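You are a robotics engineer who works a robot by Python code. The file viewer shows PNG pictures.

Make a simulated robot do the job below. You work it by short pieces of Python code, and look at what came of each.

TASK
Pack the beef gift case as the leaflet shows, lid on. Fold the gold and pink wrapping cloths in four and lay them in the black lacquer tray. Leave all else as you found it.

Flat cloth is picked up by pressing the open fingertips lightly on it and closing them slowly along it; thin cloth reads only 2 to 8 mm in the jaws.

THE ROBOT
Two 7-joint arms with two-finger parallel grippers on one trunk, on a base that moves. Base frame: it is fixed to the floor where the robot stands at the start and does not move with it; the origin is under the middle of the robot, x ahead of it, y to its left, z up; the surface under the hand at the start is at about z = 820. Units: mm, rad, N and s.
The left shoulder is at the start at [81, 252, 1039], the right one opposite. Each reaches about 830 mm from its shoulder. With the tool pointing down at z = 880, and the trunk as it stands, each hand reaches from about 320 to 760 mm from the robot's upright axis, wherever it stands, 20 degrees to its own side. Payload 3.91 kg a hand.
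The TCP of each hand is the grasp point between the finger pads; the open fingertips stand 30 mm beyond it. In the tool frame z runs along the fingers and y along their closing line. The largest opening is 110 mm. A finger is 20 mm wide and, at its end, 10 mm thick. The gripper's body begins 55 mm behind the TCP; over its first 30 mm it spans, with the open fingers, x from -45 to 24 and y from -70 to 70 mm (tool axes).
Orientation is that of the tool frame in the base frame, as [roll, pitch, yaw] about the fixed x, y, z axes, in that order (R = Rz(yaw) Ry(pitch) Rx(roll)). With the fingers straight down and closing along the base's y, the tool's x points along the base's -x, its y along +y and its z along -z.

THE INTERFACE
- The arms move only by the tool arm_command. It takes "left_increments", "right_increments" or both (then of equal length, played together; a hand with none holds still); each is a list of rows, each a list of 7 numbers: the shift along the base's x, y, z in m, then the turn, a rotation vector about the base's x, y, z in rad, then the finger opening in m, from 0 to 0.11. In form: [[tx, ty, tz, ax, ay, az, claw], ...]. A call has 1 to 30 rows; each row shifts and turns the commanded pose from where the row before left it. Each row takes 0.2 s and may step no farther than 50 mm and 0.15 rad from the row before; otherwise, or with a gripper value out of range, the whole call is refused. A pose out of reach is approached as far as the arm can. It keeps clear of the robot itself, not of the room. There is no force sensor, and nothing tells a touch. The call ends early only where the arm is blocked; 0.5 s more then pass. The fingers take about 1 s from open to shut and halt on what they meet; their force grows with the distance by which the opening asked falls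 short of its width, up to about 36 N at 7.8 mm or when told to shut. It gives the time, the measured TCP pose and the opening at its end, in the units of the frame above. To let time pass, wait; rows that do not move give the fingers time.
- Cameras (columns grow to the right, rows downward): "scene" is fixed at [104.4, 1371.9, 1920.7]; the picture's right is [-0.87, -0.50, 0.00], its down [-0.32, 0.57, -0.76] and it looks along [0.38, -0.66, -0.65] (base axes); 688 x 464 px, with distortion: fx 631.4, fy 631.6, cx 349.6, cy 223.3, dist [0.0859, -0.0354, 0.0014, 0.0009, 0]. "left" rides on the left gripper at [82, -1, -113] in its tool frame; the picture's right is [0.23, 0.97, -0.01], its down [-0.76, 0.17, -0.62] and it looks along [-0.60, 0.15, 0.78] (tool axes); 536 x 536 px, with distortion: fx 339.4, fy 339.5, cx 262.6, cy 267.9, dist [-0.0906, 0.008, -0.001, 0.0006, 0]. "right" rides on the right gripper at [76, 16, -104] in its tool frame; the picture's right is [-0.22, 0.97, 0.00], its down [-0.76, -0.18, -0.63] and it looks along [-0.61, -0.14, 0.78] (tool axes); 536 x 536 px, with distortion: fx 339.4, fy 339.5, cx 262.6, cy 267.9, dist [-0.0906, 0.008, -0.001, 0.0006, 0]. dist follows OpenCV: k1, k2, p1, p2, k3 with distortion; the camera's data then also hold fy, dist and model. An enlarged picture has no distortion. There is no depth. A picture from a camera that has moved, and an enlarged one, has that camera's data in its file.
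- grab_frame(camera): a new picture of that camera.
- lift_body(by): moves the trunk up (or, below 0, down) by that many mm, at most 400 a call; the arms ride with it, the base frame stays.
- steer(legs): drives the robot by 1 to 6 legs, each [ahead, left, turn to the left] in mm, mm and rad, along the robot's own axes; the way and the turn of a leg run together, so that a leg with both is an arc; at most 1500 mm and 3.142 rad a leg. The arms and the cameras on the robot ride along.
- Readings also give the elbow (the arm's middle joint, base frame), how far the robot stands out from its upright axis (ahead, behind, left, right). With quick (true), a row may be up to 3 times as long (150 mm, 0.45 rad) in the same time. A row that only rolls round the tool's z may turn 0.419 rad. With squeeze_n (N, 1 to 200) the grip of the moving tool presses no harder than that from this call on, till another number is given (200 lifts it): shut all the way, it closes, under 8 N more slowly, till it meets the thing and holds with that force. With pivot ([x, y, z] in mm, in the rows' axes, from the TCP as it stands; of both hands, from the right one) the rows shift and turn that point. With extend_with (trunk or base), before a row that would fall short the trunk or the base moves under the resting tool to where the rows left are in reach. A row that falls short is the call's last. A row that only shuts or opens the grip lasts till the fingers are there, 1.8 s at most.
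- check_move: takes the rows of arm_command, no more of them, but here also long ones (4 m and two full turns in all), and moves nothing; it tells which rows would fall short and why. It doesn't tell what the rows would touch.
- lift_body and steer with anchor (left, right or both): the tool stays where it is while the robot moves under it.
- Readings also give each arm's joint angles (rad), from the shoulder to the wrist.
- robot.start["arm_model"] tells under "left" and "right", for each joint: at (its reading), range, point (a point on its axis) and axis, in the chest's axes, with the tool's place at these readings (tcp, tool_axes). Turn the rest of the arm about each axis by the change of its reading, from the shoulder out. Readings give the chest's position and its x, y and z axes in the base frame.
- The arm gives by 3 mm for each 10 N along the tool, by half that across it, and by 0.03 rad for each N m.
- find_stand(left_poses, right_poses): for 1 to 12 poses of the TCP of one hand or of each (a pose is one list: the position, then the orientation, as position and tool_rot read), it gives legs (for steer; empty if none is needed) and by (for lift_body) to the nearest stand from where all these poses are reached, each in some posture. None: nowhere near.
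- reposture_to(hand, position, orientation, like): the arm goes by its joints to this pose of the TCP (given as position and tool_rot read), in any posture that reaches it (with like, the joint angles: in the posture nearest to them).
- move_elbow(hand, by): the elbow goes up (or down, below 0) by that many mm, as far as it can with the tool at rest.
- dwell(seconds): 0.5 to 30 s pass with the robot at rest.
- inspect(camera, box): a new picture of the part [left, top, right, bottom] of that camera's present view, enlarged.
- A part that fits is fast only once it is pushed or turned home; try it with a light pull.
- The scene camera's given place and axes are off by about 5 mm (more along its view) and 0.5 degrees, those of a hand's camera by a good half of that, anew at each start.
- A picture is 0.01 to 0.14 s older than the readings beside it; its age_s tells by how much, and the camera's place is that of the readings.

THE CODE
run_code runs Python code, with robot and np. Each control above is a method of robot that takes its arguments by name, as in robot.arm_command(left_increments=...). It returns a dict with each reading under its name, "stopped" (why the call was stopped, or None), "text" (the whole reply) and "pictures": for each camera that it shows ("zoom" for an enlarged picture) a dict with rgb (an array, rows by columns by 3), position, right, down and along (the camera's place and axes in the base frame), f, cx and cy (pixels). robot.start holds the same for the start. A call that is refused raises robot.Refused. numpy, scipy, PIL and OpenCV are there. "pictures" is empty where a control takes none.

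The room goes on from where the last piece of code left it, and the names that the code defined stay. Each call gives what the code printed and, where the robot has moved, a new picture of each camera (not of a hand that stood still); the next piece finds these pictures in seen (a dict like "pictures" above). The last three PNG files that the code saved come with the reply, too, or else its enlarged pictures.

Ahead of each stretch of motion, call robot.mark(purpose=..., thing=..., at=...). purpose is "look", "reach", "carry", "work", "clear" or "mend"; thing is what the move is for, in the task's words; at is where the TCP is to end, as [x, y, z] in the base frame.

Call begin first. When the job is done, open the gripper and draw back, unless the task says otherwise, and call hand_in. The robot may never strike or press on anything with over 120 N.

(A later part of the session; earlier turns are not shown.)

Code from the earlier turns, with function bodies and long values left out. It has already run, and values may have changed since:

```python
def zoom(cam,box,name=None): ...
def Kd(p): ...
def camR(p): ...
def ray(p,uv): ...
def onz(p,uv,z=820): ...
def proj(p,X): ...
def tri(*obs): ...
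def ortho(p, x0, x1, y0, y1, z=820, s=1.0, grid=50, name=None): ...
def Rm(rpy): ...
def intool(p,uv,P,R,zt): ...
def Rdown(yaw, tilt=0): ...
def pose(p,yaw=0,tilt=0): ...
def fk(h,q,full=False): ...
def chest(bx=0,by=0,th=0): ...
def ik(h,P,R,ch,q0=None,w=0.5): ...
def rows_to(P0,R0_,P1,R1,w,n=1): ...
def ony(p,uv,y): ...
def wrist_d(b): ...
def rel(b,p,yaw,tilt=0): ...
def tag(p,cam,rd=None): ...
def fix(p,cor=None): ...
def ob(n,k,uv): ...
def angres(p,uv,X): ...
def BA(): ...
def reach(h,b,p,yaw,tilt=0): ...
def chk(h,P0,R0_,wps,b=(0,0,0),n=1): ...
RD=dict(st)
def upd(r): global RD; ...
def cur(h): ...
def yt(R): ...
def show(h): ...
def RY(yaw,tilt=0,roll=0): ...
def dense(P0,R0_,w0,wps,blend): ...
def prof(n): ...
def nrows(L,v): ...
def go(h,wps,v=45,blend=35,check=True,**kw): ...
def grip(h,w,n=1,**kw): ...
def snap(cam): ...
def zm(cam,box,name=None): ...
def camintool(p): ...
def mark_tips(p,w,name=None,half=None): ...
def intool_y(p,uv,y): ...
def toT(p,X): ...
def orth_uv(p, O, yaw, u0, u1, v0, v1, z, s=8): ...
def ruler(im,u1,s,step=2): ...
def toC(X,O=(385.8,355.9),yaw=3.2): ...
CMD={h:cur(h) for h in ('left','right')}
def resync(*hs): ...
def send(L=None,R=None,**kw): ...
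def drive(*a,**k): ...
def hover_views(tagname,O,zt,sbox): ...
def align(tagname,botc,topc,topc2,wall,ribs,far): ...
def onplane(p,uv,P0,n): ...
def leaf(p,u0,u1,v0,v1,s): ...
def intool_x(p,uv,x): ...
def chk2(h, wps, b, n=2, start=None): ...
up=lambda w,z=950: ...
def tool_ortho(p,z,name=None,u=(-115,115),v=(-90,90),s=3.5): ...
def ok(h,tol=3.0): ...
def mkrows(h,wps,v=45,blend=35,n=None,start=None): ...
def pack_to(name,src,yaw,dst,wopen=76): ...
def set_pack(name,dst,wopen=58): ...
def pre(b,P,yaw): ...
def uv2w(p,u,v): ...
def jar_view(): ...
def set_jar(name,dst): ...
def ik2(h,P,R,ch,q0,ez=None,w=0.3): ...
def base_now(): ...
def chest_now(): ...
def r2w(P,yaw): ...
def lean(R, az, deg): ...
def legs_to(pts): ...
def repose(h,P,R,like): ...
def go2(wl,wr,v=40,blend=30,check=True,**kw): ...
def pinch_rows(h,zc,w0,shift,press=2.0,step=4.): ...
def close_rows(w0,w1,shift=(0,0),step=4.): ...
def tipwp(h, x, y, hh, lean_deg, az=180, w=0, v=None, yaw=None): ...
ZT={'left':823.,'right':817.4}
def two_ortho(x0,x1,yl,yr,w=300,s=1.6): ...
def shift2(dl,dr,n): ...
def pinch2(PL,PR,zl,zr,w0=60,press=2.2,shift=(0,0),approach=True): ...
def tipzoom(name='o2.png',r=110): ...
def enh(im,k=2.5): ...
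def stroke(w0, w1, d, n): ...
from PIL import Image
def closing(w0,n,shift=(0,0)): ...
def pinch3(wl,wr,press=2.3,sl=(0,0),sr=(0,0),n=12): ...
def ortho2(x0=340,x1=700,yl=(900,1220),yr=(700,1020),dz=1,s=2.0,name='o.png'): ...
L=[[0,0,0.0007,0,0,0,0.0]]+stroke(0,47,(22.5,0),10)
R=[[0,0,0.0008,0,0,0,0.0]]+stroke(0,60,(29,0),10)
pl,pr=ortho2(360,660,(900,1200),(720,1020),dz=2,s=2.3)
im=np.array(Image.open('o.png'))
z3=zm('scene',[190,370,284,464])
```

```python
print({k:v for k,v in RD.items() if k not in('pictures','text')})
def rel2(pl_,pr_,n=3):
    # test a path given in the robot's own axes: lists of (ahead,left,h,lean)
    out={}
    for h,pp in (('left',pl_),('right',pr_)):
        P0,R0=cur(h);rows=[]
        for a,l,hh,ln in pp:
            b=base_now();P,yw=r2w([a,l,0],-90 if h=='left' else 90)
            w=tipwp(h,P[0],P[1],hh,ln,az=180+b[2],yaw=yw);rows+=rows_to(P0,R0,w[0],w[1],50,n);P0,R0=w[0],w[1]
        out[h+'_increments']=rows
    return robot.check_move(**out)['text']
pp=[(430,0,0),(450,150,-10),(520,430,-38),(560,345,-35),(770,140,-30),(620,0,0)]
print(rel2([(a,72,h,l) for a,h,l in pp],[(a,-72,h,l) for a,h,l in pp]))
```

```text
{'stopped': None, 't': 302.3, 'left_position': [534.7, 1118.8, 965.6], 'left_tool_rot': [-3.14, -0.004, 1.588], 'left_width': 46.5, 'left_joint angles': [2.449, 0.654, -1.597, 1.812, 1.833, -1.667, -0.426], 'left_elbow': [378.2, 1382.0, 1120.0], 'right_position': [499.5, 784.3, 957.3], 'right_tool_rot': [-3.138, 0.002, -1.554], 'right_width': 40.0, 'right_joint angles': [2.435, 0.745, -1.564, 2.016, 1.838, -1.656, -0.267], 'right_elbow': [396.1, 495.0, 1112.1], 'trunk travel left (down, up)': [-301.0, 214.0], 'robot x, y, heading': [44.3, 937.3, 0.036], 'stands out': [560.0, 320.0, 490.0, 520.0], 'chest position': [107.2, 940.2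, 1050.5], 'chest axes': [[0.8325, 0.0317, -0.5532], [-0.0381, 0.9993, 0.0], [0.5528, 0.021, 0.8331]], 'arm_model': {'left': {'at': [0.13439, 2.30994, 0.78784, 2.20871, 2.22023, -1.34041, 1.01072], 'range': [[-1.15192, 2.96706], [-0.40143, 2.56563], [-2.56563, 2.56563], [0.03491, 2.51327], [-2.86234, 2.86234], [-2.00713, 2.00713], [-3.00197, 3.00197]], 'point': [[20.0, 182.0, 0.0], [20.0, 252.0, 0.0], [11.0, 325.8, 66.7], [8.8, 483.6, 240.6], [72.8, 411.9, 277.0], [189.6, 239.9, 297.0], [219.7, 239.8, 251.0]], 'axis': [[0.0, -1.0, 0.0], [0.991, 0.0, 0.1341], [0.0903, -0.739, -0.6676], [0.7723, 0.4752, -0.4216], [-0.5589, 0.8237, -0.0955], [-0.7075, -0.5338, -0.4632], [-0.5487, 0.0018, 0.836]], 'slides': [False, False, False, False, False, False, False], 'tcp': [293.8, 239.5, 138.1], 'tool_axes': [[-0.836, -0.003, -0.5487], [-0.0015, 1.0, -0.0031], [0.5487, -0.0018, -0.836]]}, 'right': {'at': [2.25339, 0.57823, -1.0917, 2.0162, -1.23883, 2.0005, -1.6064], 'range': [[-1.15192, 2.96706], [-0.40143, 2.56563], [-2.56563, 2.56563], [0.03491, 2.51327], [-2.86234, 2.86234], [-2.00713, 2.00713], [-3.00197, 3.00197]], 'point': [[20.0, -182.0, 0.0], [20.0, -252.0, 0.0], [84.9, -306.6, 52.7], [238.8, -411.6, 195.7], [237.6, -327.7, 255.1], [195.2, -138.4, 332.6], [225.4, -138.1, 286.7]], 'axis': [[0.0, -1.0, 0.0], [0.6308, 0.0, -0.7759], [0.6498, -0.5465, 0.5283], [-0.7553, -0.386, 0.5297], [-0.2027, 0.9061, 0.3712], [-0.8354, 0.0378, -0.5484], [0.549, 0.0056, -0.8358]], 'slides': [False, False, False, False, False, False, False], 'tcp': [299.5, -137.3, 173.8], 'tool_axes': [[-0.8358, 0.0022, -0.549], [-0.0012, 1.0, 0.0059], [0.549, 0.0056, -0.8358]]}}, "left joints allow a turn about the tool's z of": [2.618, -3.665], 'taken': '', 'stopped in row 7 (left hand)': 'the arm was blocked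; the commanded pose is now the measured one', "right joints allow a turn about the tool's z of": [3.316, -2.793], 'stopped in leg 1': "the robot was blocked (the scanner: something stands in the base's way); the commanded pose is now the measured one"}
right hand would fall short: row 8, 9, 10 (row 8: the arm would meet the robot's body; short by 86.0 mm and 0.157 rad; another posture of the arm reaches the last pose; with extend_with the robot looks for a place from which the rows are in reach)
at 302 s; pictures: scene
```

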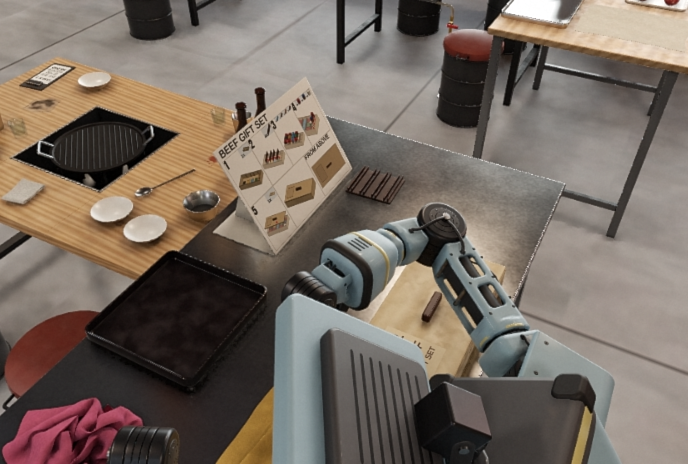

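```python
def t2(pp,l=72,n=3): return rel2([(a,l,h,ln) for a,h,ln in pp],[(a,-l,h,ln) for a,h,ln in pp],n)
for pp in ([(430,0,0),(480,150,-10),(600,430,-38),(560,345,-35),(770,140,-30),(620,0,0)],
           [(430,0,0),(480,150,-10),(600,400,-25),(560,345,-20),(770,140,-30),(620,0,0)],
           [(430,0,0),(480,150,-10),(640,430,-50),(560,345,-35),(770,140,-30),(620,0,0)],
           [(430,0,0),(480,150,-10),(560,345,-35),(770,140,-30),(620,0,0)],
           [(430,0,0),(480,150,-10),(560,345,-15),(770,140,-30),(620,0,0)],
           [(430,0,0),(770,140,-30),(620,0,0)]):
    print(pp,t2(pp)[:330]);print()
```

```text
[(430, 0, 0), (480, 150, -10), (600, 430, -38), (560, 345, -35), (770, 140, -30), (620, 0, 0)] every row is in reach

[(430, 0, 0), (480, 150, -10), (600, 400, -25), (560, 345, -20), (770, 140, -30), (620, 0, 0)] every row is in reach

[(430, 0, 0), (480, 150, -10), (640, 430, -50), (560, 345, -35), (770, 140, -30), (620, 0, 0)] every row is in reach

[(430, 0, 0), (480, 150, -10), (560, 345, -35), (770, 140, -30), (620, 0, 0)] every row is in reach

[(430, 0, 0), (480, 150, -10), (560, 345, -15), (770, 140, -30), (620, 0, 0)] every row is in reach

[(430, 0, 0), (770, 140, -30), (620, 0, 0)] every row is in reach
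at 302 s; pictures: scene
```

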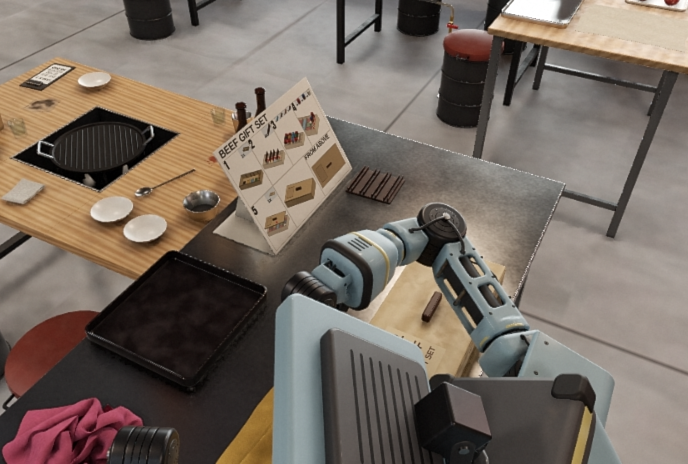

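```python
Rr=lean(RY(91),180,-36);Pp=np.array([604,772,1216.])
q=dict(pr);q['position']=Pp+Rr@np.array([76,16,-104.]);q['right']=Rr@np.array([-.22,.97,0]);q['down']=Rr@np.array([-.76,-.18,-.63]);q['along']=Rr@np.array([-.61,-.14,.78])
for uv in [(405,372),(530,362),(440,400),(213,287),(100,365),(130,270),(20,375),(190,400)]: print(uv,onz(q,uv,0))
```

```text
(405, 372) [ 840.6 2686.1    0. ]
(530, 362) [ 264.7 2222.4    0. ]
(440, 400) [ 603.  2845.4    0. ]
(213, 287) [2497.8 2547.7    0. ]
(100, 365) [12786.1 10899.8     0. ]
(130, 270) [4025.6 2837.3    0. ]
(20, 375) [-15993.7 -10140.7      0. ]
(190, 400) [4884.  6607.9    0. ]
at 302 s; pictures: none, as the robot has not moved
```

```python
robot.mark(purpose='reach',thing='gold cloth',at=[565,1125,853])
legs=legs_to([(-5,1400,-20),(492,1555,-90)]);print(legs)
r=upd(robot.steer(legs=legs));resync();print(r['text']);show('left');show('right');print(base_now())
```

```text
[[-121.57935834030157, 452.1455538845139, -0.38506585039886587], [168.37709767472964, 528.269880164002, -1.2217304763960306]]
STOPPED stopped in leg 1: the robot was blocked (the scanner: something stands in the base's way); the commanded pose is now the measured one
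t: 304.9
left_position: [534.0, 1122.8, 965.3]
left_tool_rot: [-3.14, -0.004, 1.581]
left_width: 46.5
left_joint angles: [2.449, 0.654, -1.597, 1.812, 1.833, -1.665, -0.426]
left_elbow: [378.9, 1385.9, 1120.0]
right_position: [497.1, 788.3, 957.1]
right_tool_rot: [-3.138, 0.002, -1.56]
right_width: 40.0
right_joint angles: [2.435, 0.745, -1.564, 2.016, 1.838, -1.655, -0.267]
right_elbow: [391.0, 499.9, 1112.0]
trunk travel left (down, up): [-301.0, 214.0]
robot x, y, heading: [42.6, 945.8, 0.038]
stands out: [560.0, 320.0, 490.0, 520.0]
chest position: [105.6, 946.6, 1050.4]
chest axes: [[0.8326, 0.0264, -0.5532], [-0.0317, 0.9995, 0.0], [0.5529, 0.0175, 0.8331]]
stopped in leg 1: the robot was blocked (the scanner: something stands in the base's way); the commanded pose is now the measured one
left [ 534.  1122.8  965.3] yaw/tilt/roll [-89.4  -0.2  -0.1] w 46.5 q [2.45, 0.65, -1.6, 1.81, 1.83, -1.66, -0.43] t 304.9
right [497.1 788.3 957.1] yaw/tilt/roll [90.6  0.1 -0.2] w 40.0 q [2.44, 0.74, -1.56, 2.02, 1.84, -1.66, -0.27] t 304.9
(42.6, 945.8, np.float64(2.177239621497128))
at 305 s; pictures: scene, right, left
```

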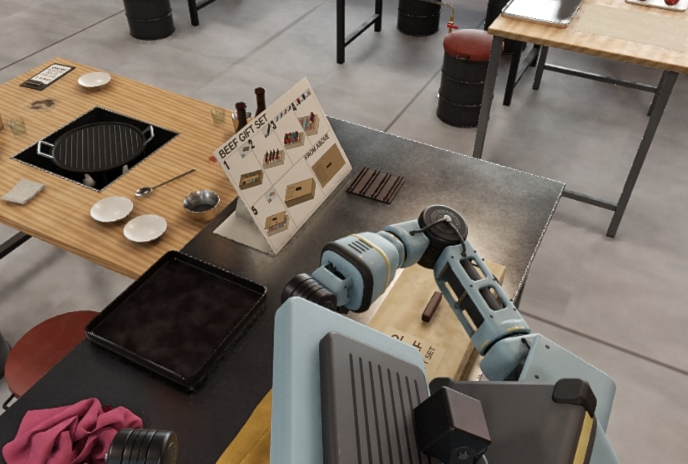

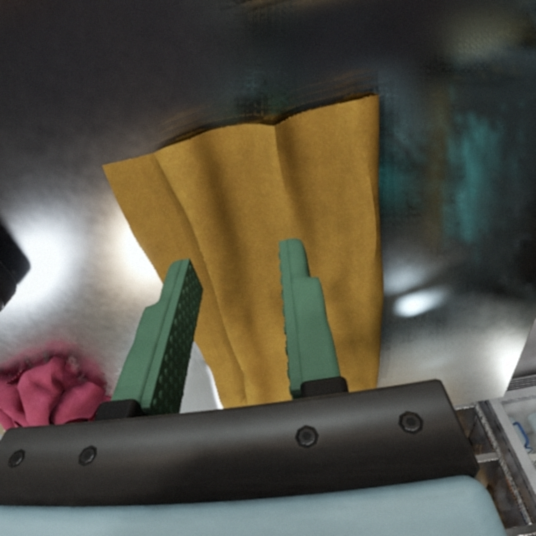

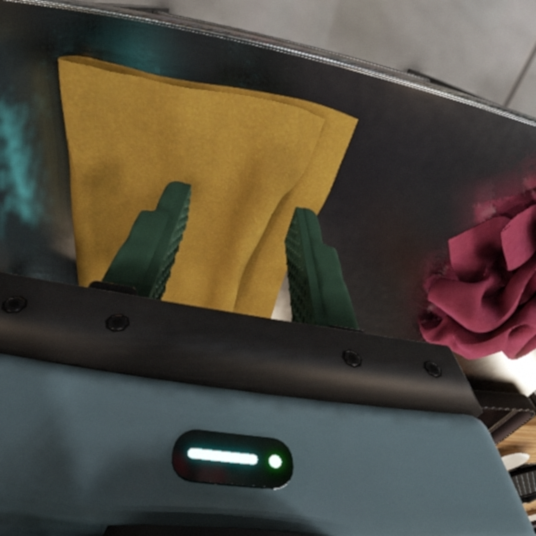

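```python
robot.mark(purpose='reach',thing='gold cloth',at=[565,1125,853])
legs=legs_to([(-175,1030,0),(492,1555,-90)]);print(legs)
r=upd(robot.steer(legs=legs));resync();print(r['stopped']);show('left');show('right');print(base_now())
```

```text
[[-215.97401483647064, 88.32426768947978, -0.038], [111.52653920243768, 936.1946107697585, -1.5707963267948966]]
None
left [ 640.6 1034.9  965.4] yaw/tilt/roll [177.   -0.2  -0.1] w 46.5 q [2.45, 0.65, -1.6, 1.81, 1.83, -1.66, -0.43] t 314.9
right [ 309.2 1092.6  956.8] yaw/tilt/roll [-3.   0.1 -0.2] w 40.0 q [2.44, 0.74, -1.56, 2.02, 1.84, -1.66, -0.27] t 314.9
(490.8, 1536.7, np.float64(-91.90243033898405))
at 315 s; pictures: scene, right, left
```

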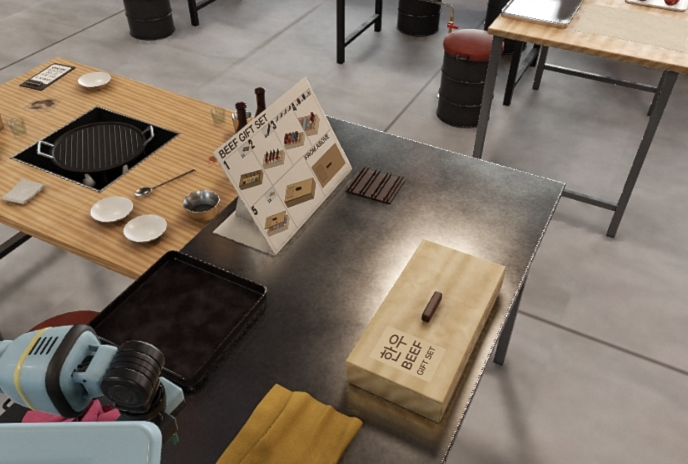

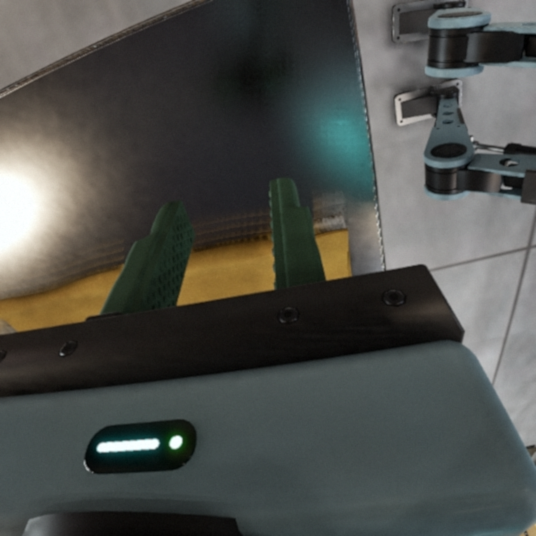

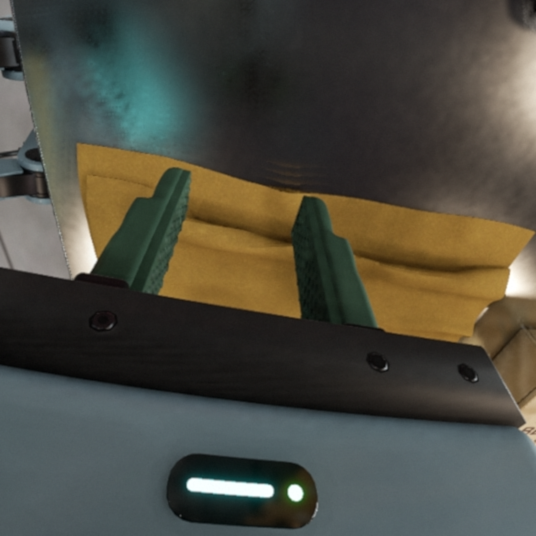

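```python
pl=snap('left');pr=snap('right');ps=snap('scene')
a=ortho(fix(pl),360,660,720,1200,ZT['left']+2,2.0,50);b=ortho(fix(pr),360,660,720,1200,ZT['right']+2,2.0,50)
Image.fromarray(enh(np.vstack([a,b]),2)).save('o.png')
z3=zm('scene',[200,300,400,464]);Image.fromarray(z3['rgb']).save('s.png')
print(chest_now())
```

```text
(array([ 491.5, 1473.5, 1050.2]), array([[-0. ,  1. , -0. ],
       [-0.8, -0. , -0.6],
       [-0.6,  0. ,  0.8]]))
at 315 s; pictures: o.png, s.png
```

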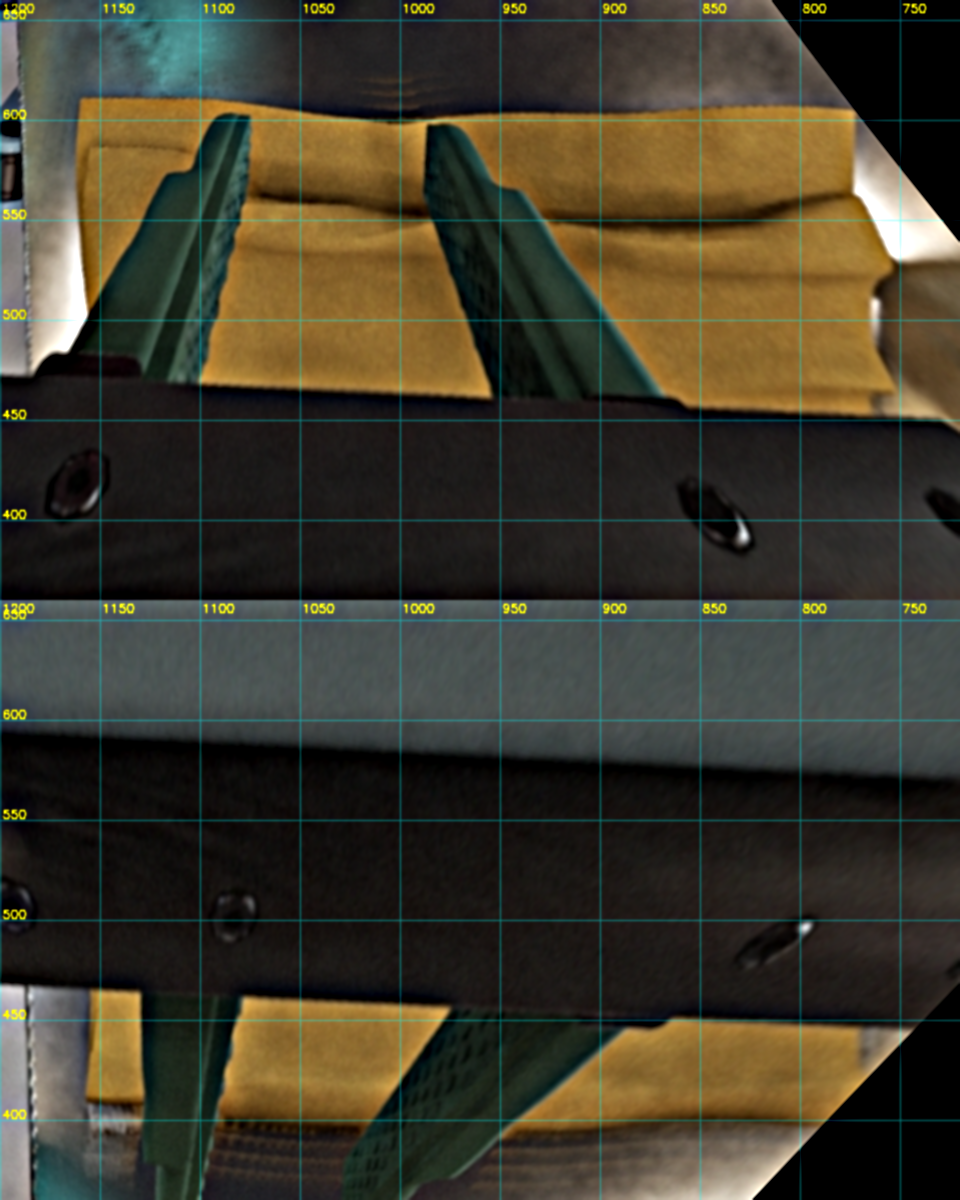

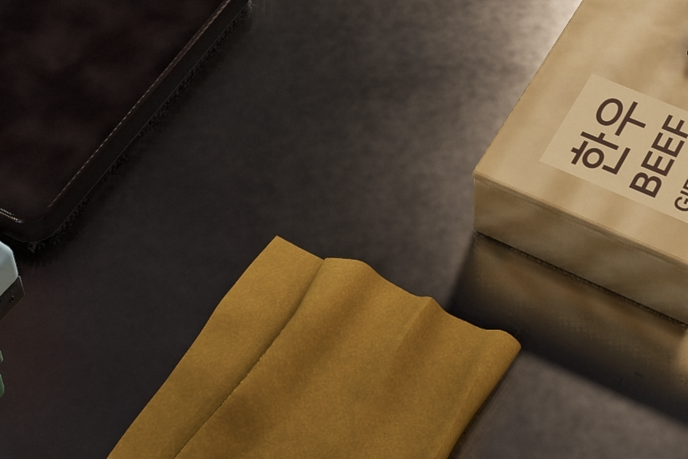

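```python
YAW={'left':180,'right':0}
RL=RY(180);RR=RY(0)
PL=[564,1119];PR=[427,1120]
robot.mark(purpose='reach',thing='gold cloth',at=[564,1119,853])
go2([([*PL,885],RL,58,35),([*PL,862],RL,58,14),([*PL,853],RL,58,4)],[([*PR,879],RR,58,35),([*PR,856],RR,58,14),([*PR,847],RR,58,4)],blend=10)
print(cur('left')[0]-CMD['left'][0],cur('right')[0]-CMD['right'][0])
tipzoom('o2.png',130)
```

```text
left [ 563.9 1119.3  854. ] yaw/tilt/roll [179.8  -0.1  -0.1] w 56.6 q [2.3, 0.51, -1.7, 2.08, 1.65, -1.46, 0.02] t 317.5
right [ 427.4 1120.6  848.1] yaw/tilt/roll [-0.   0.2  0. ] w 57.1 q [2.26, 0.42, -1.68, 2.02, 1.62, -1.47, -0.01] t 317.5
[-0.1  0.3  1. ] [0.4 0.6 1.1]
at 318 s; pictures: scene, right, left, o2.png
```

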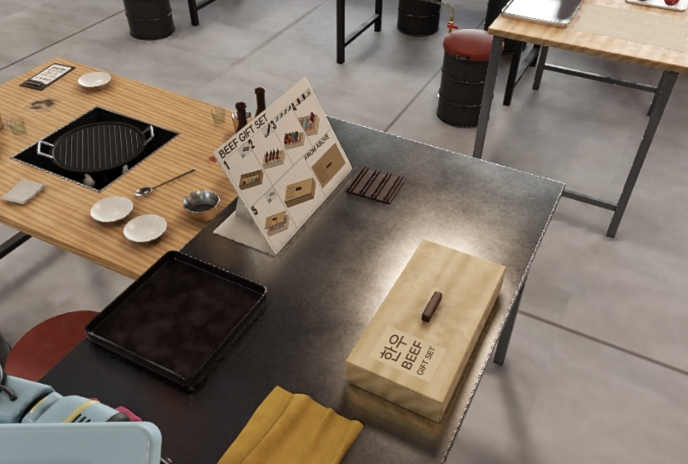

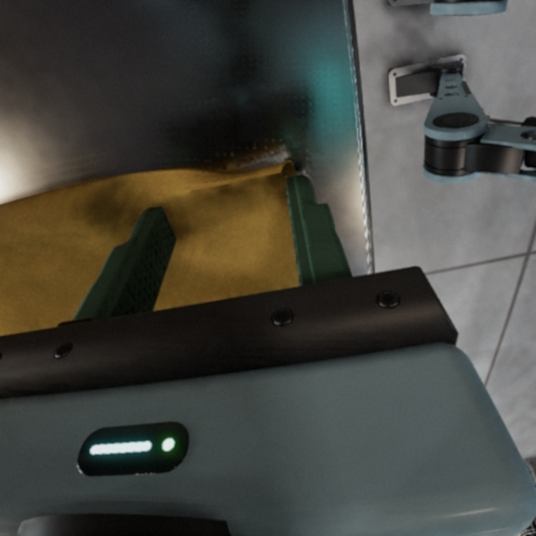

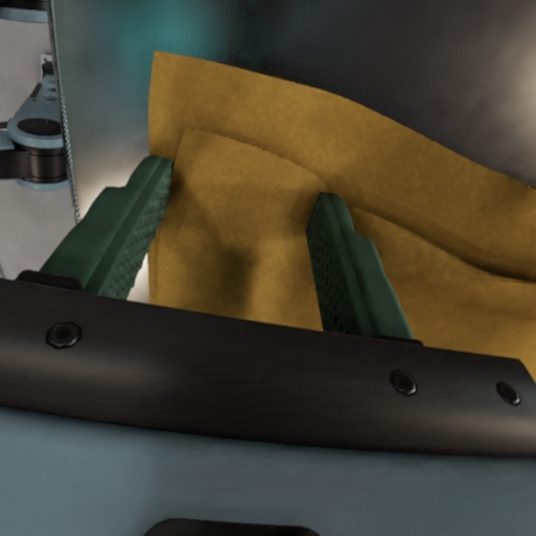

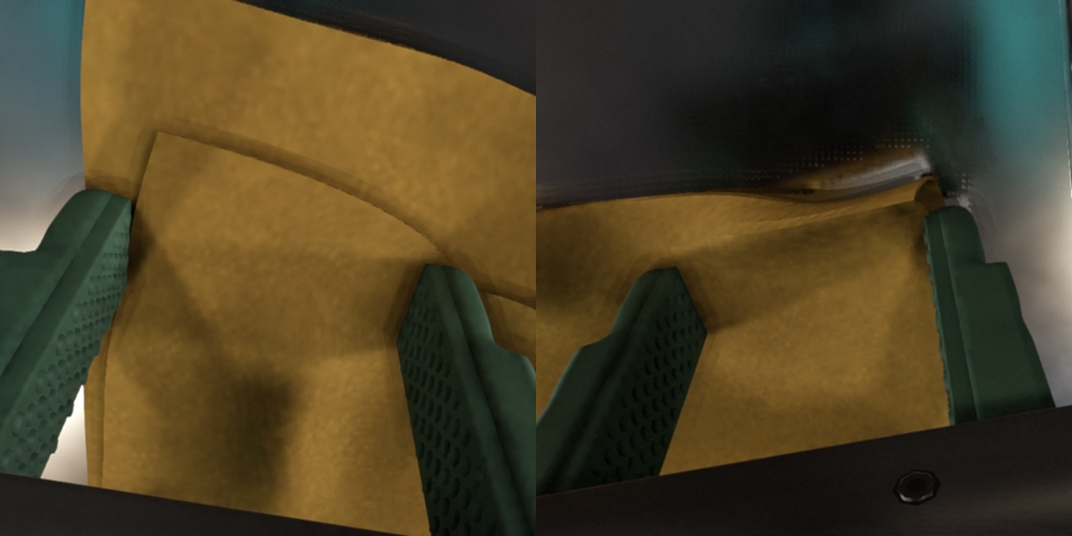

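```python
pl=snap('left');pr=snap('right')
a=ortho(fix(pl),520,630,1060,1180,ZT['left']+2,5.0,10);b=ortho(fix(pr),380,490,1060,1180,ZT['right']+2,5.0,10)
Image.fromarray(enh(np.hstack([a,b]),2)).save('o.png')
```

```text
at 318 s; pictures: o.png
```

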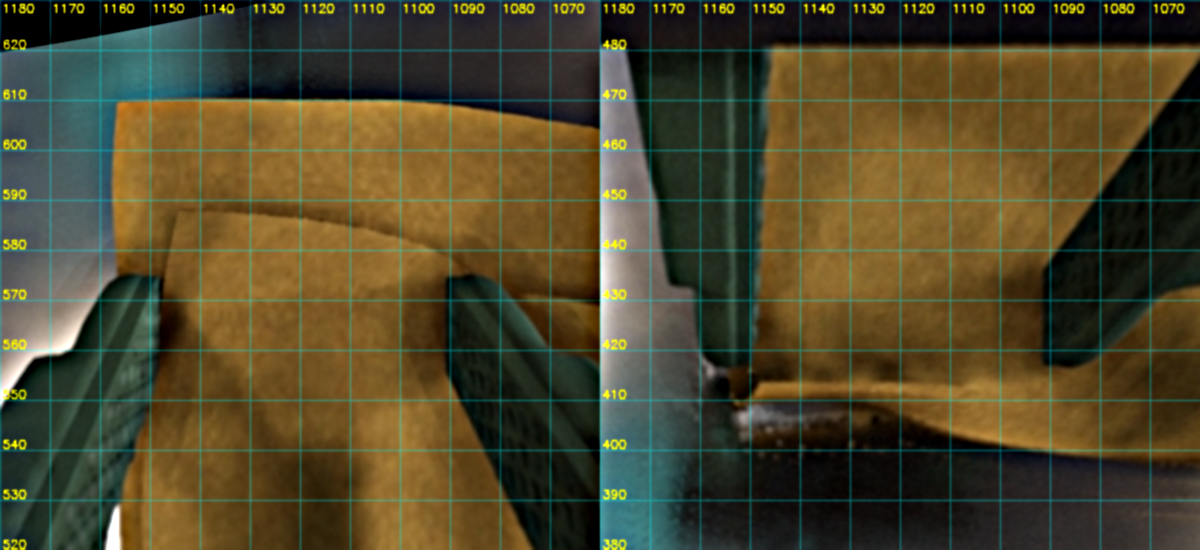

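```python
PL=[562,1111];PR=[428,1113]
go2([([563,1118,859],RL,58,7),([*PL,859],RL,58,8),([*PL,851.3],RL,58,4)],[([427,1119,853],RR,58,7),([*PR,853],RR,58,8),([*PR,845.3],RR,58,4)],blend=0)
print(cur('left')[0]-CMD['left'][0],cur('right')[0]-CMD['right'][0])
tipzoom('o2.png',130)
```

```text
left [ 561.8 1111.1  853.8] yaw/tilt/roll [179.7  -0.   -0. ] w 57.7 q [2.29, 0.5, -1.7, 2.05, 1.64, -1.46, -0.01] t 318.6
right [ 428.  1113.3  847.9] yaw/tilt/roll [-0.   0.2  0. ] w 57.1 q [2.26, 0.42, -1.69, 1.99, 1.63, -1.46, -0.04] t 318.6
[-0.2  0.1  2.5] [0.  0.3 2.6]
at 319 s; pictures: scene, right, left, o2.png
```

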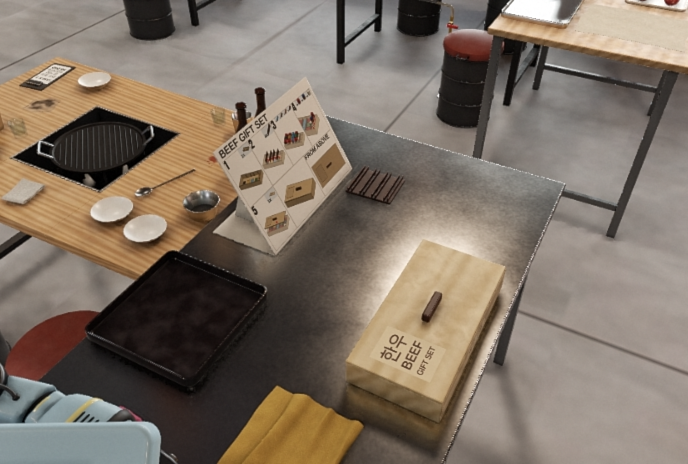

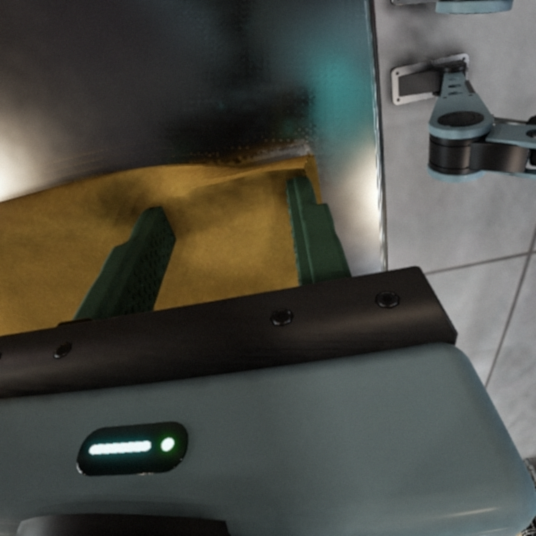

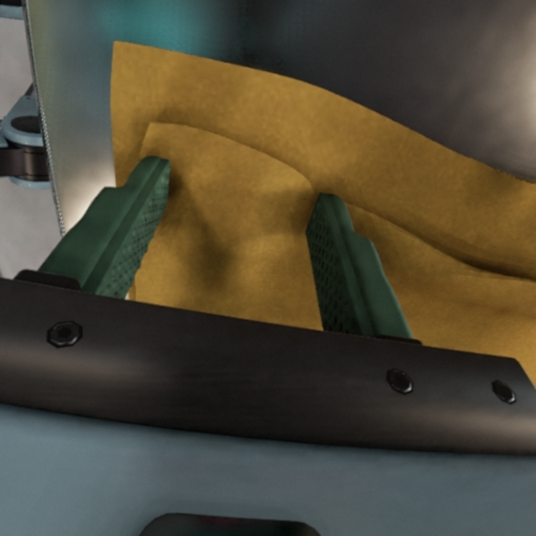

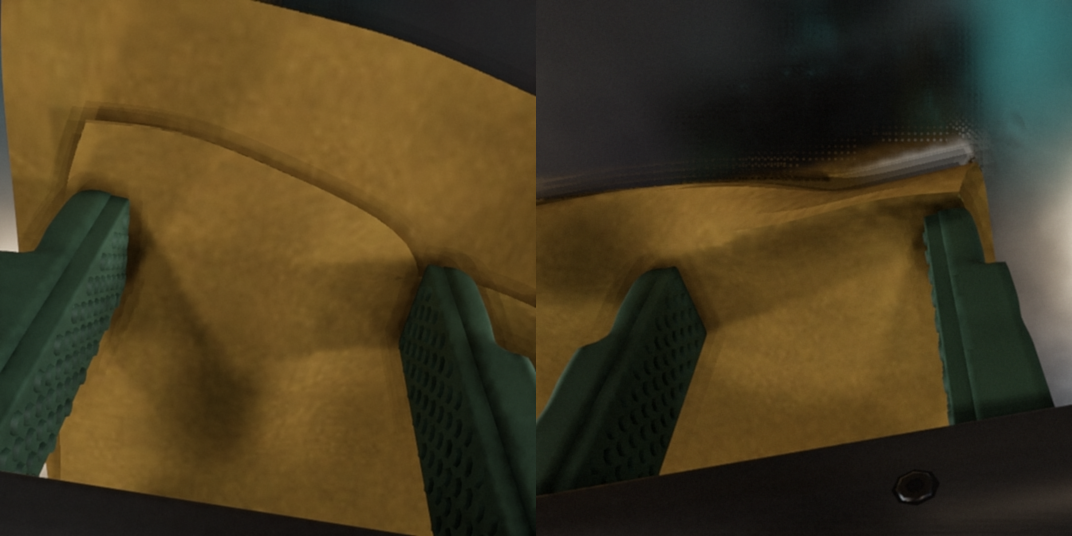

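```python
pinch3(57,57,press=2.4,n=12)
tipzoom('o2.png',130)
```

```text
contact 853.8 847.9 press 2.5 2.6
left [ 561.1 1111.3  854. ] yaw/tilt/roll [179.7  -0.   -0.1] w 3.1 q [2.28, 0.5, -1.7, 2.05, 1.64, -1.46, -0.01] t 328.8
right [ 428.5 1113.   847.8] yaw/tilt/roll [-0.   0.1 -0.2] w 2.5 q [2.26, 0.41, -1.69, 1.99, 1.62, -1.46, -0.03] t 328.8
at 329 s; pictures: scene, right, left, o2.png
```

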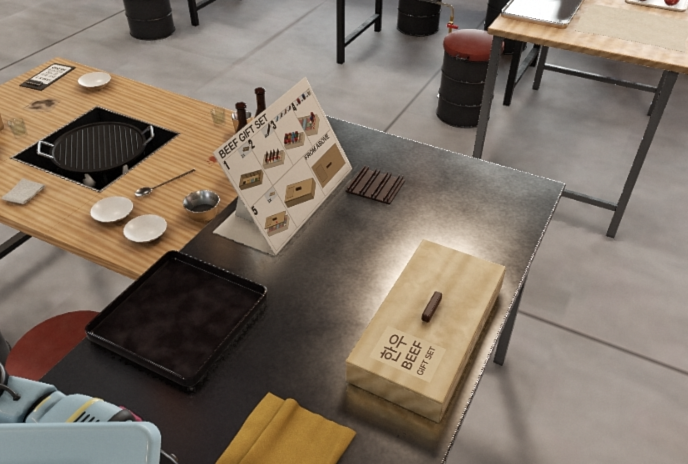

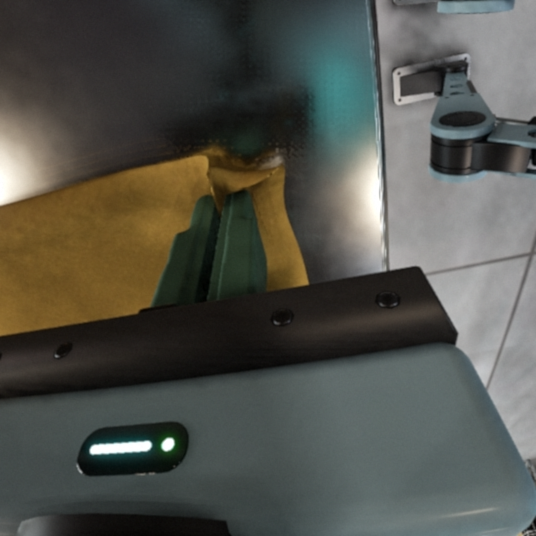

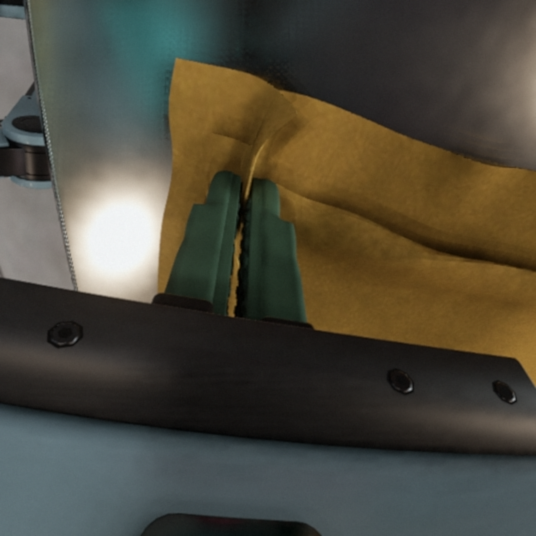

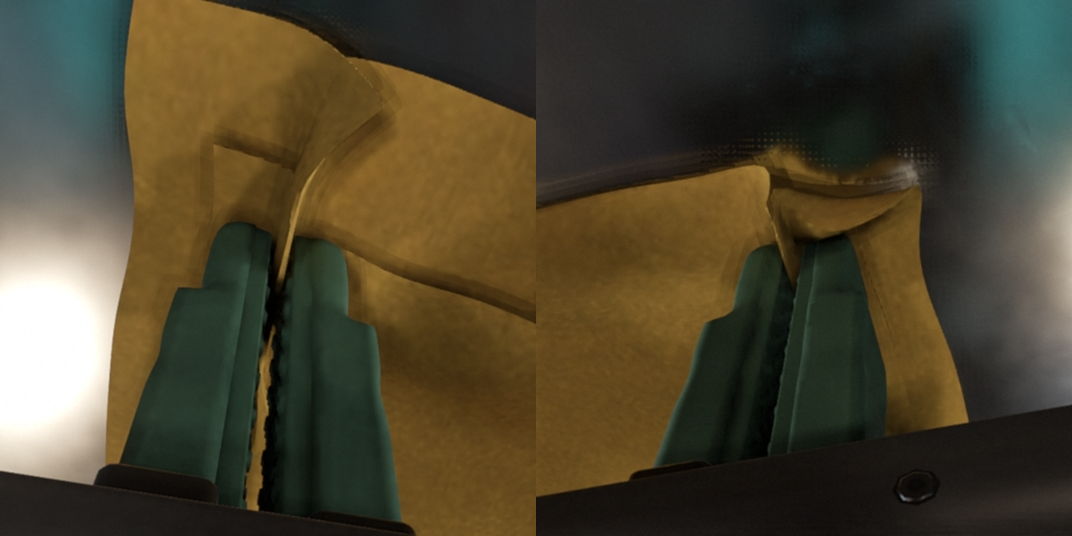

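```python
xl,xr=562,427
def W2(pp,xl,xr,dl=(0,0),dr=(0,0)):
    # pp: (y,h,lean,v); lean<0 = fingers point away from the robot (toward -y)
    return ([tipwp('left',xl,y+dl[0],h+dl[1],a,az=90,v=v) for y,h,a,v in pp],[tipwp('right',xr,y+dr[0],h+dr[1],a,az=90,v=v) for y,h,a,v in pp])
wl,wr=W2([(1108,20,0,10),(1080,85,-6,22)],xl,xr,dr=(2,0))
robot.mark(purpose='carry',thing='gold cloth',at=[562,930,1250])
go2(wl,wr,v=22,blend=10)
tipzoom('o2.png',150)
```

```text
left [ 562.3 1083.2  938.9] yaw/tilt/roll [180.   -0.    5.9] w 3.1 q [2.44, 0.5, -1.6, 1.98, 1.74, -1.56, -0.06] t 330.5
right [ 427.5 1085.5  933.6] yaw/tilt/roll [ 0.  -0.1 -5.9] w 2.5 q [2.41, 0.41, -1.59, 1.93, 1.72, -1.56, -0.09] t 330.5
at 331 s; pictures: scene, right, left, o2.png
```

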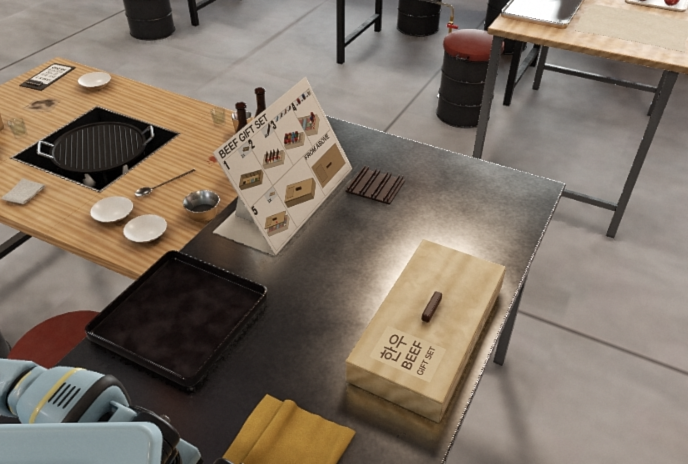

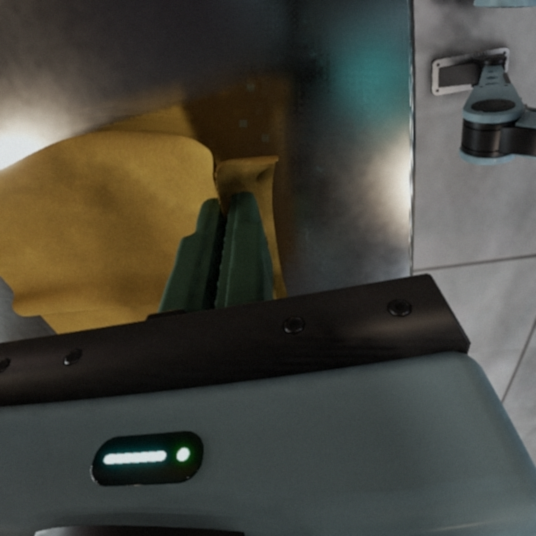

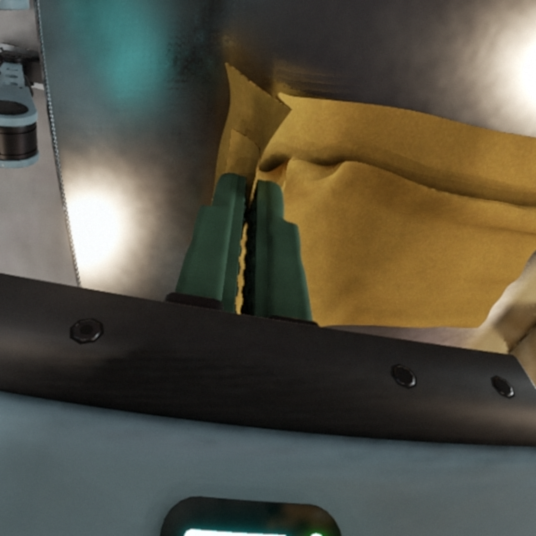

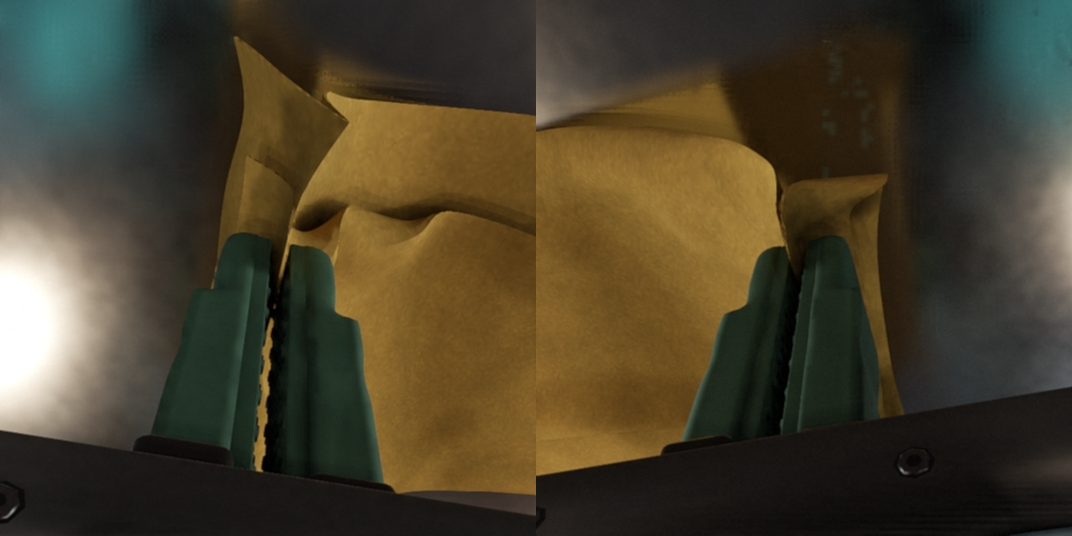

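```python
wl,wr=W2([(990,185,-16,35),(935,290,-26,35),(925,400,-32,24)],xl,xr,dr=(2,0))
go2(wl,wr,v=35,blend=40)
pl=snap('left');pr=snap('right');ps=snap('scene')
z3=zm('scene',[130,240,354,464]);Image.fromarray(z3['rgb']).save('s.png')
```

```text
left [ 561.6  941.1 1248.3] yaw/tilt/roll [179.7  -0.   31.6] w 3.1 q [2.83, 0.22, -1.46, 1.07, 1.61, -1.76, -0.69] t 333.7
right [ 427.4  943.  1243.8] yaw/tilt/roll [  0.2   0.1 -31.9] w 2.5 q [2.82, 0.13, -1.45, 1.01, 1.6, -1.73, -0.71] t 333.7
at 335 s; pictures: scene, right, left, s.png
```

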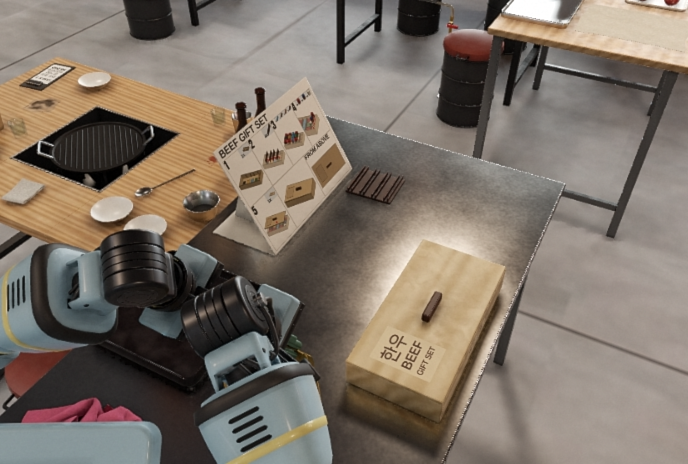

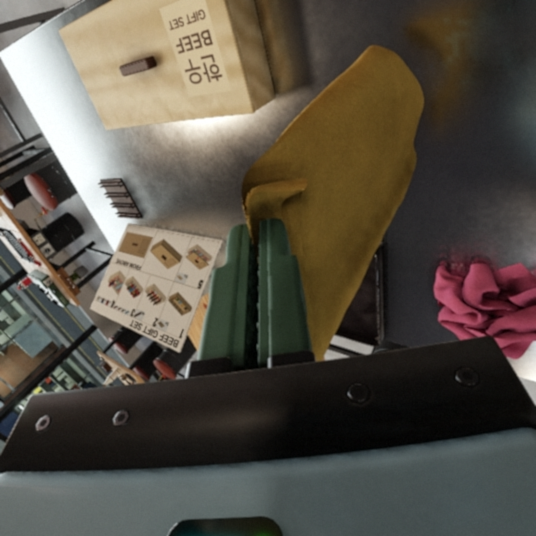

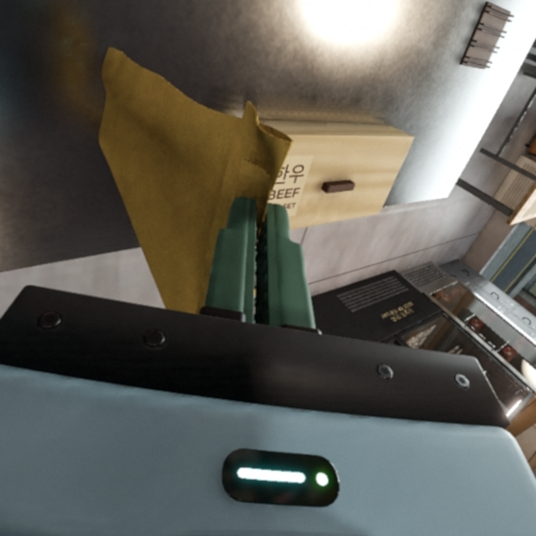

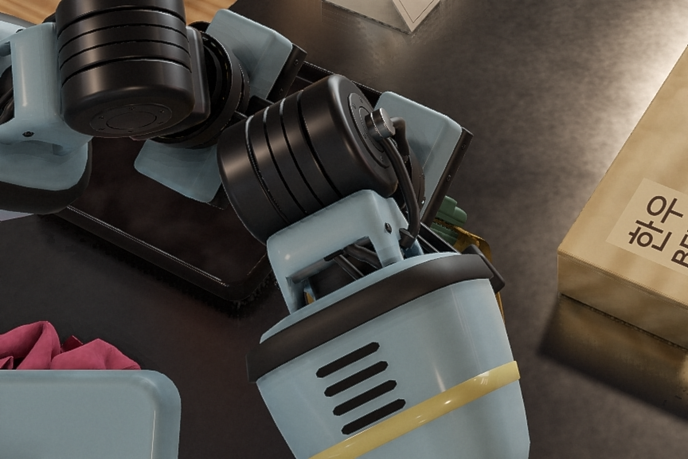

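```python
za=zm('left',[60,20,330,290]);zb=zm('right',[200,20,470,290])
Image.fromarray(enh(np.hstack([za['rgb'],zb['rgb']]),2)).save('o.png')
print(tri((fix(pl),(110,47)),(fix(pr),(415,160))));print(tri((fix(pl),(99,138)),(fix(pr),(375,45))))
```

```text
(array([563.5, 913.1, 831.4]), [3.6, 3.6])
(array([422.1, 886.8, 797.2]), [33.0, 33.0])
at 335 s; pictures: o.png
```

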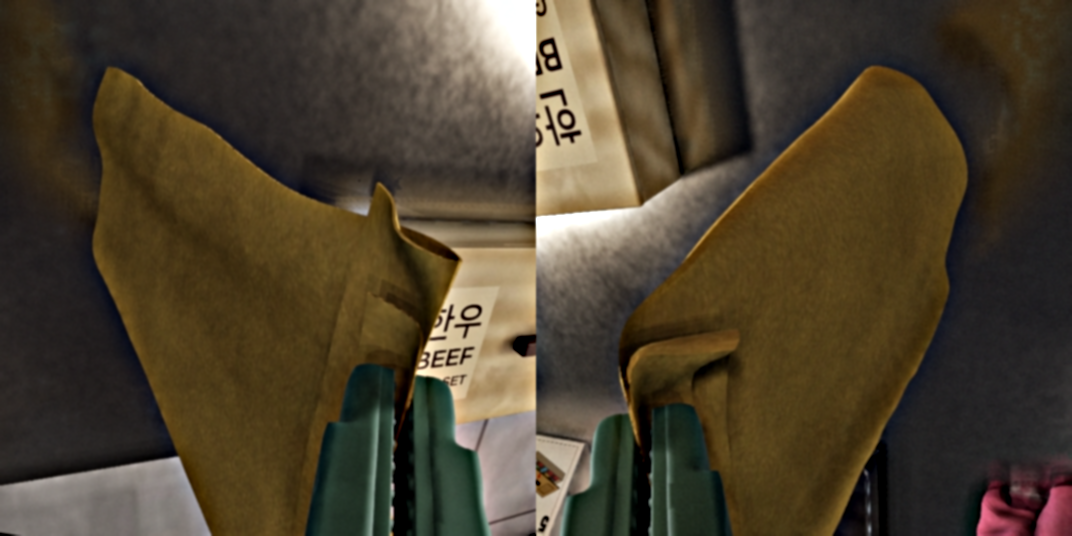

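```python
for zz in (865,885):
    print(zz,[onz(fix(pl),u,zz)[:2].round() for u in [(110,47),(101,75),(103,105),(99,138)]],[onz(fix(pr),u,zz)[:2].round() for u in [(372,45),(395,53),(423,100),(414,145),(416,163)]])
a=ortho(fix(pl),360,660,820,1040,880,2.5,50);b=ortho(fix(pr),360,660,820,1040,880,2.5,50)
Image.fromarray(enh(np.hstack([a,b]),2)).save('o.png')
```

```text
865 [array([569., 916.]), array([537., 927.]), array([502., 925.]), array([460., 931.])] [array([405., 870.]), array([417., 897.]), array([471., 930.]), array([527., 921.]), array([552., 925.])]
885 [array([572., 920.]), array([542., 930.]), array([508., 928.]), array([467., 934.])] [array([403., 877.]), array([413., 902.]), array([465., 933.]), array([519., 925.]), array([543., 929.])]
at 335 s; pictures: o.png
```

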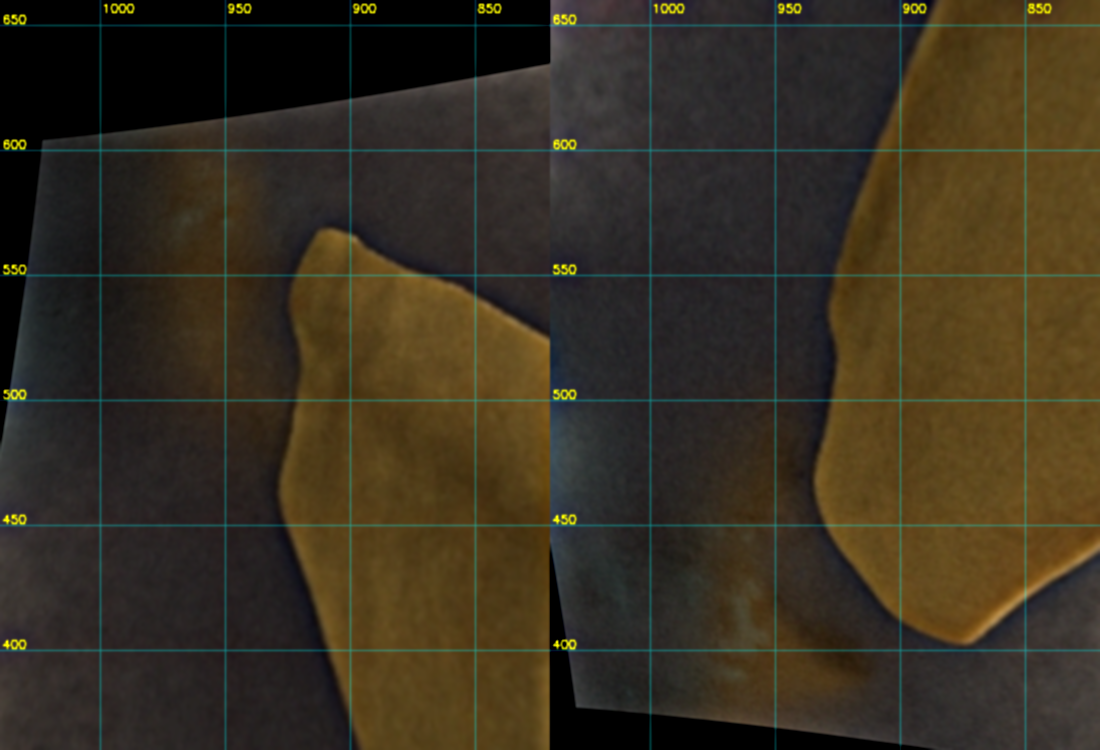

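```python
def t3(by,pp,l=68,n=3): return rel2([(by-y,l,h,ln) for y,h,ln in pp],[(by-y,-l,h,ln) for y,h,ln in pp],n)
for by in (1400,1430,1460):
    print(by,t3(by,[(by-610,400,-32),(915,370,-22),(890,300,-22),(740,255,-35),(625,135,-42),(700,60,-25),(770,5,0)])[:400])
ps=snap('scene')
a=ortho(fix(ps),700,1050,560,900,850,2.0,50);b=ortho(fix(ps),700,1050,560,900,824,2.0,50)
Image.fromarray(np.clip(np.hstack([a,b]).astype('f')*1.6,0,255).astype('uint8')).save('o.png')
```

```text
1400 every row is in reach
1430 every row is in reach
1460 every row is in reach
at 335 s; pictures: scene, o.png
```

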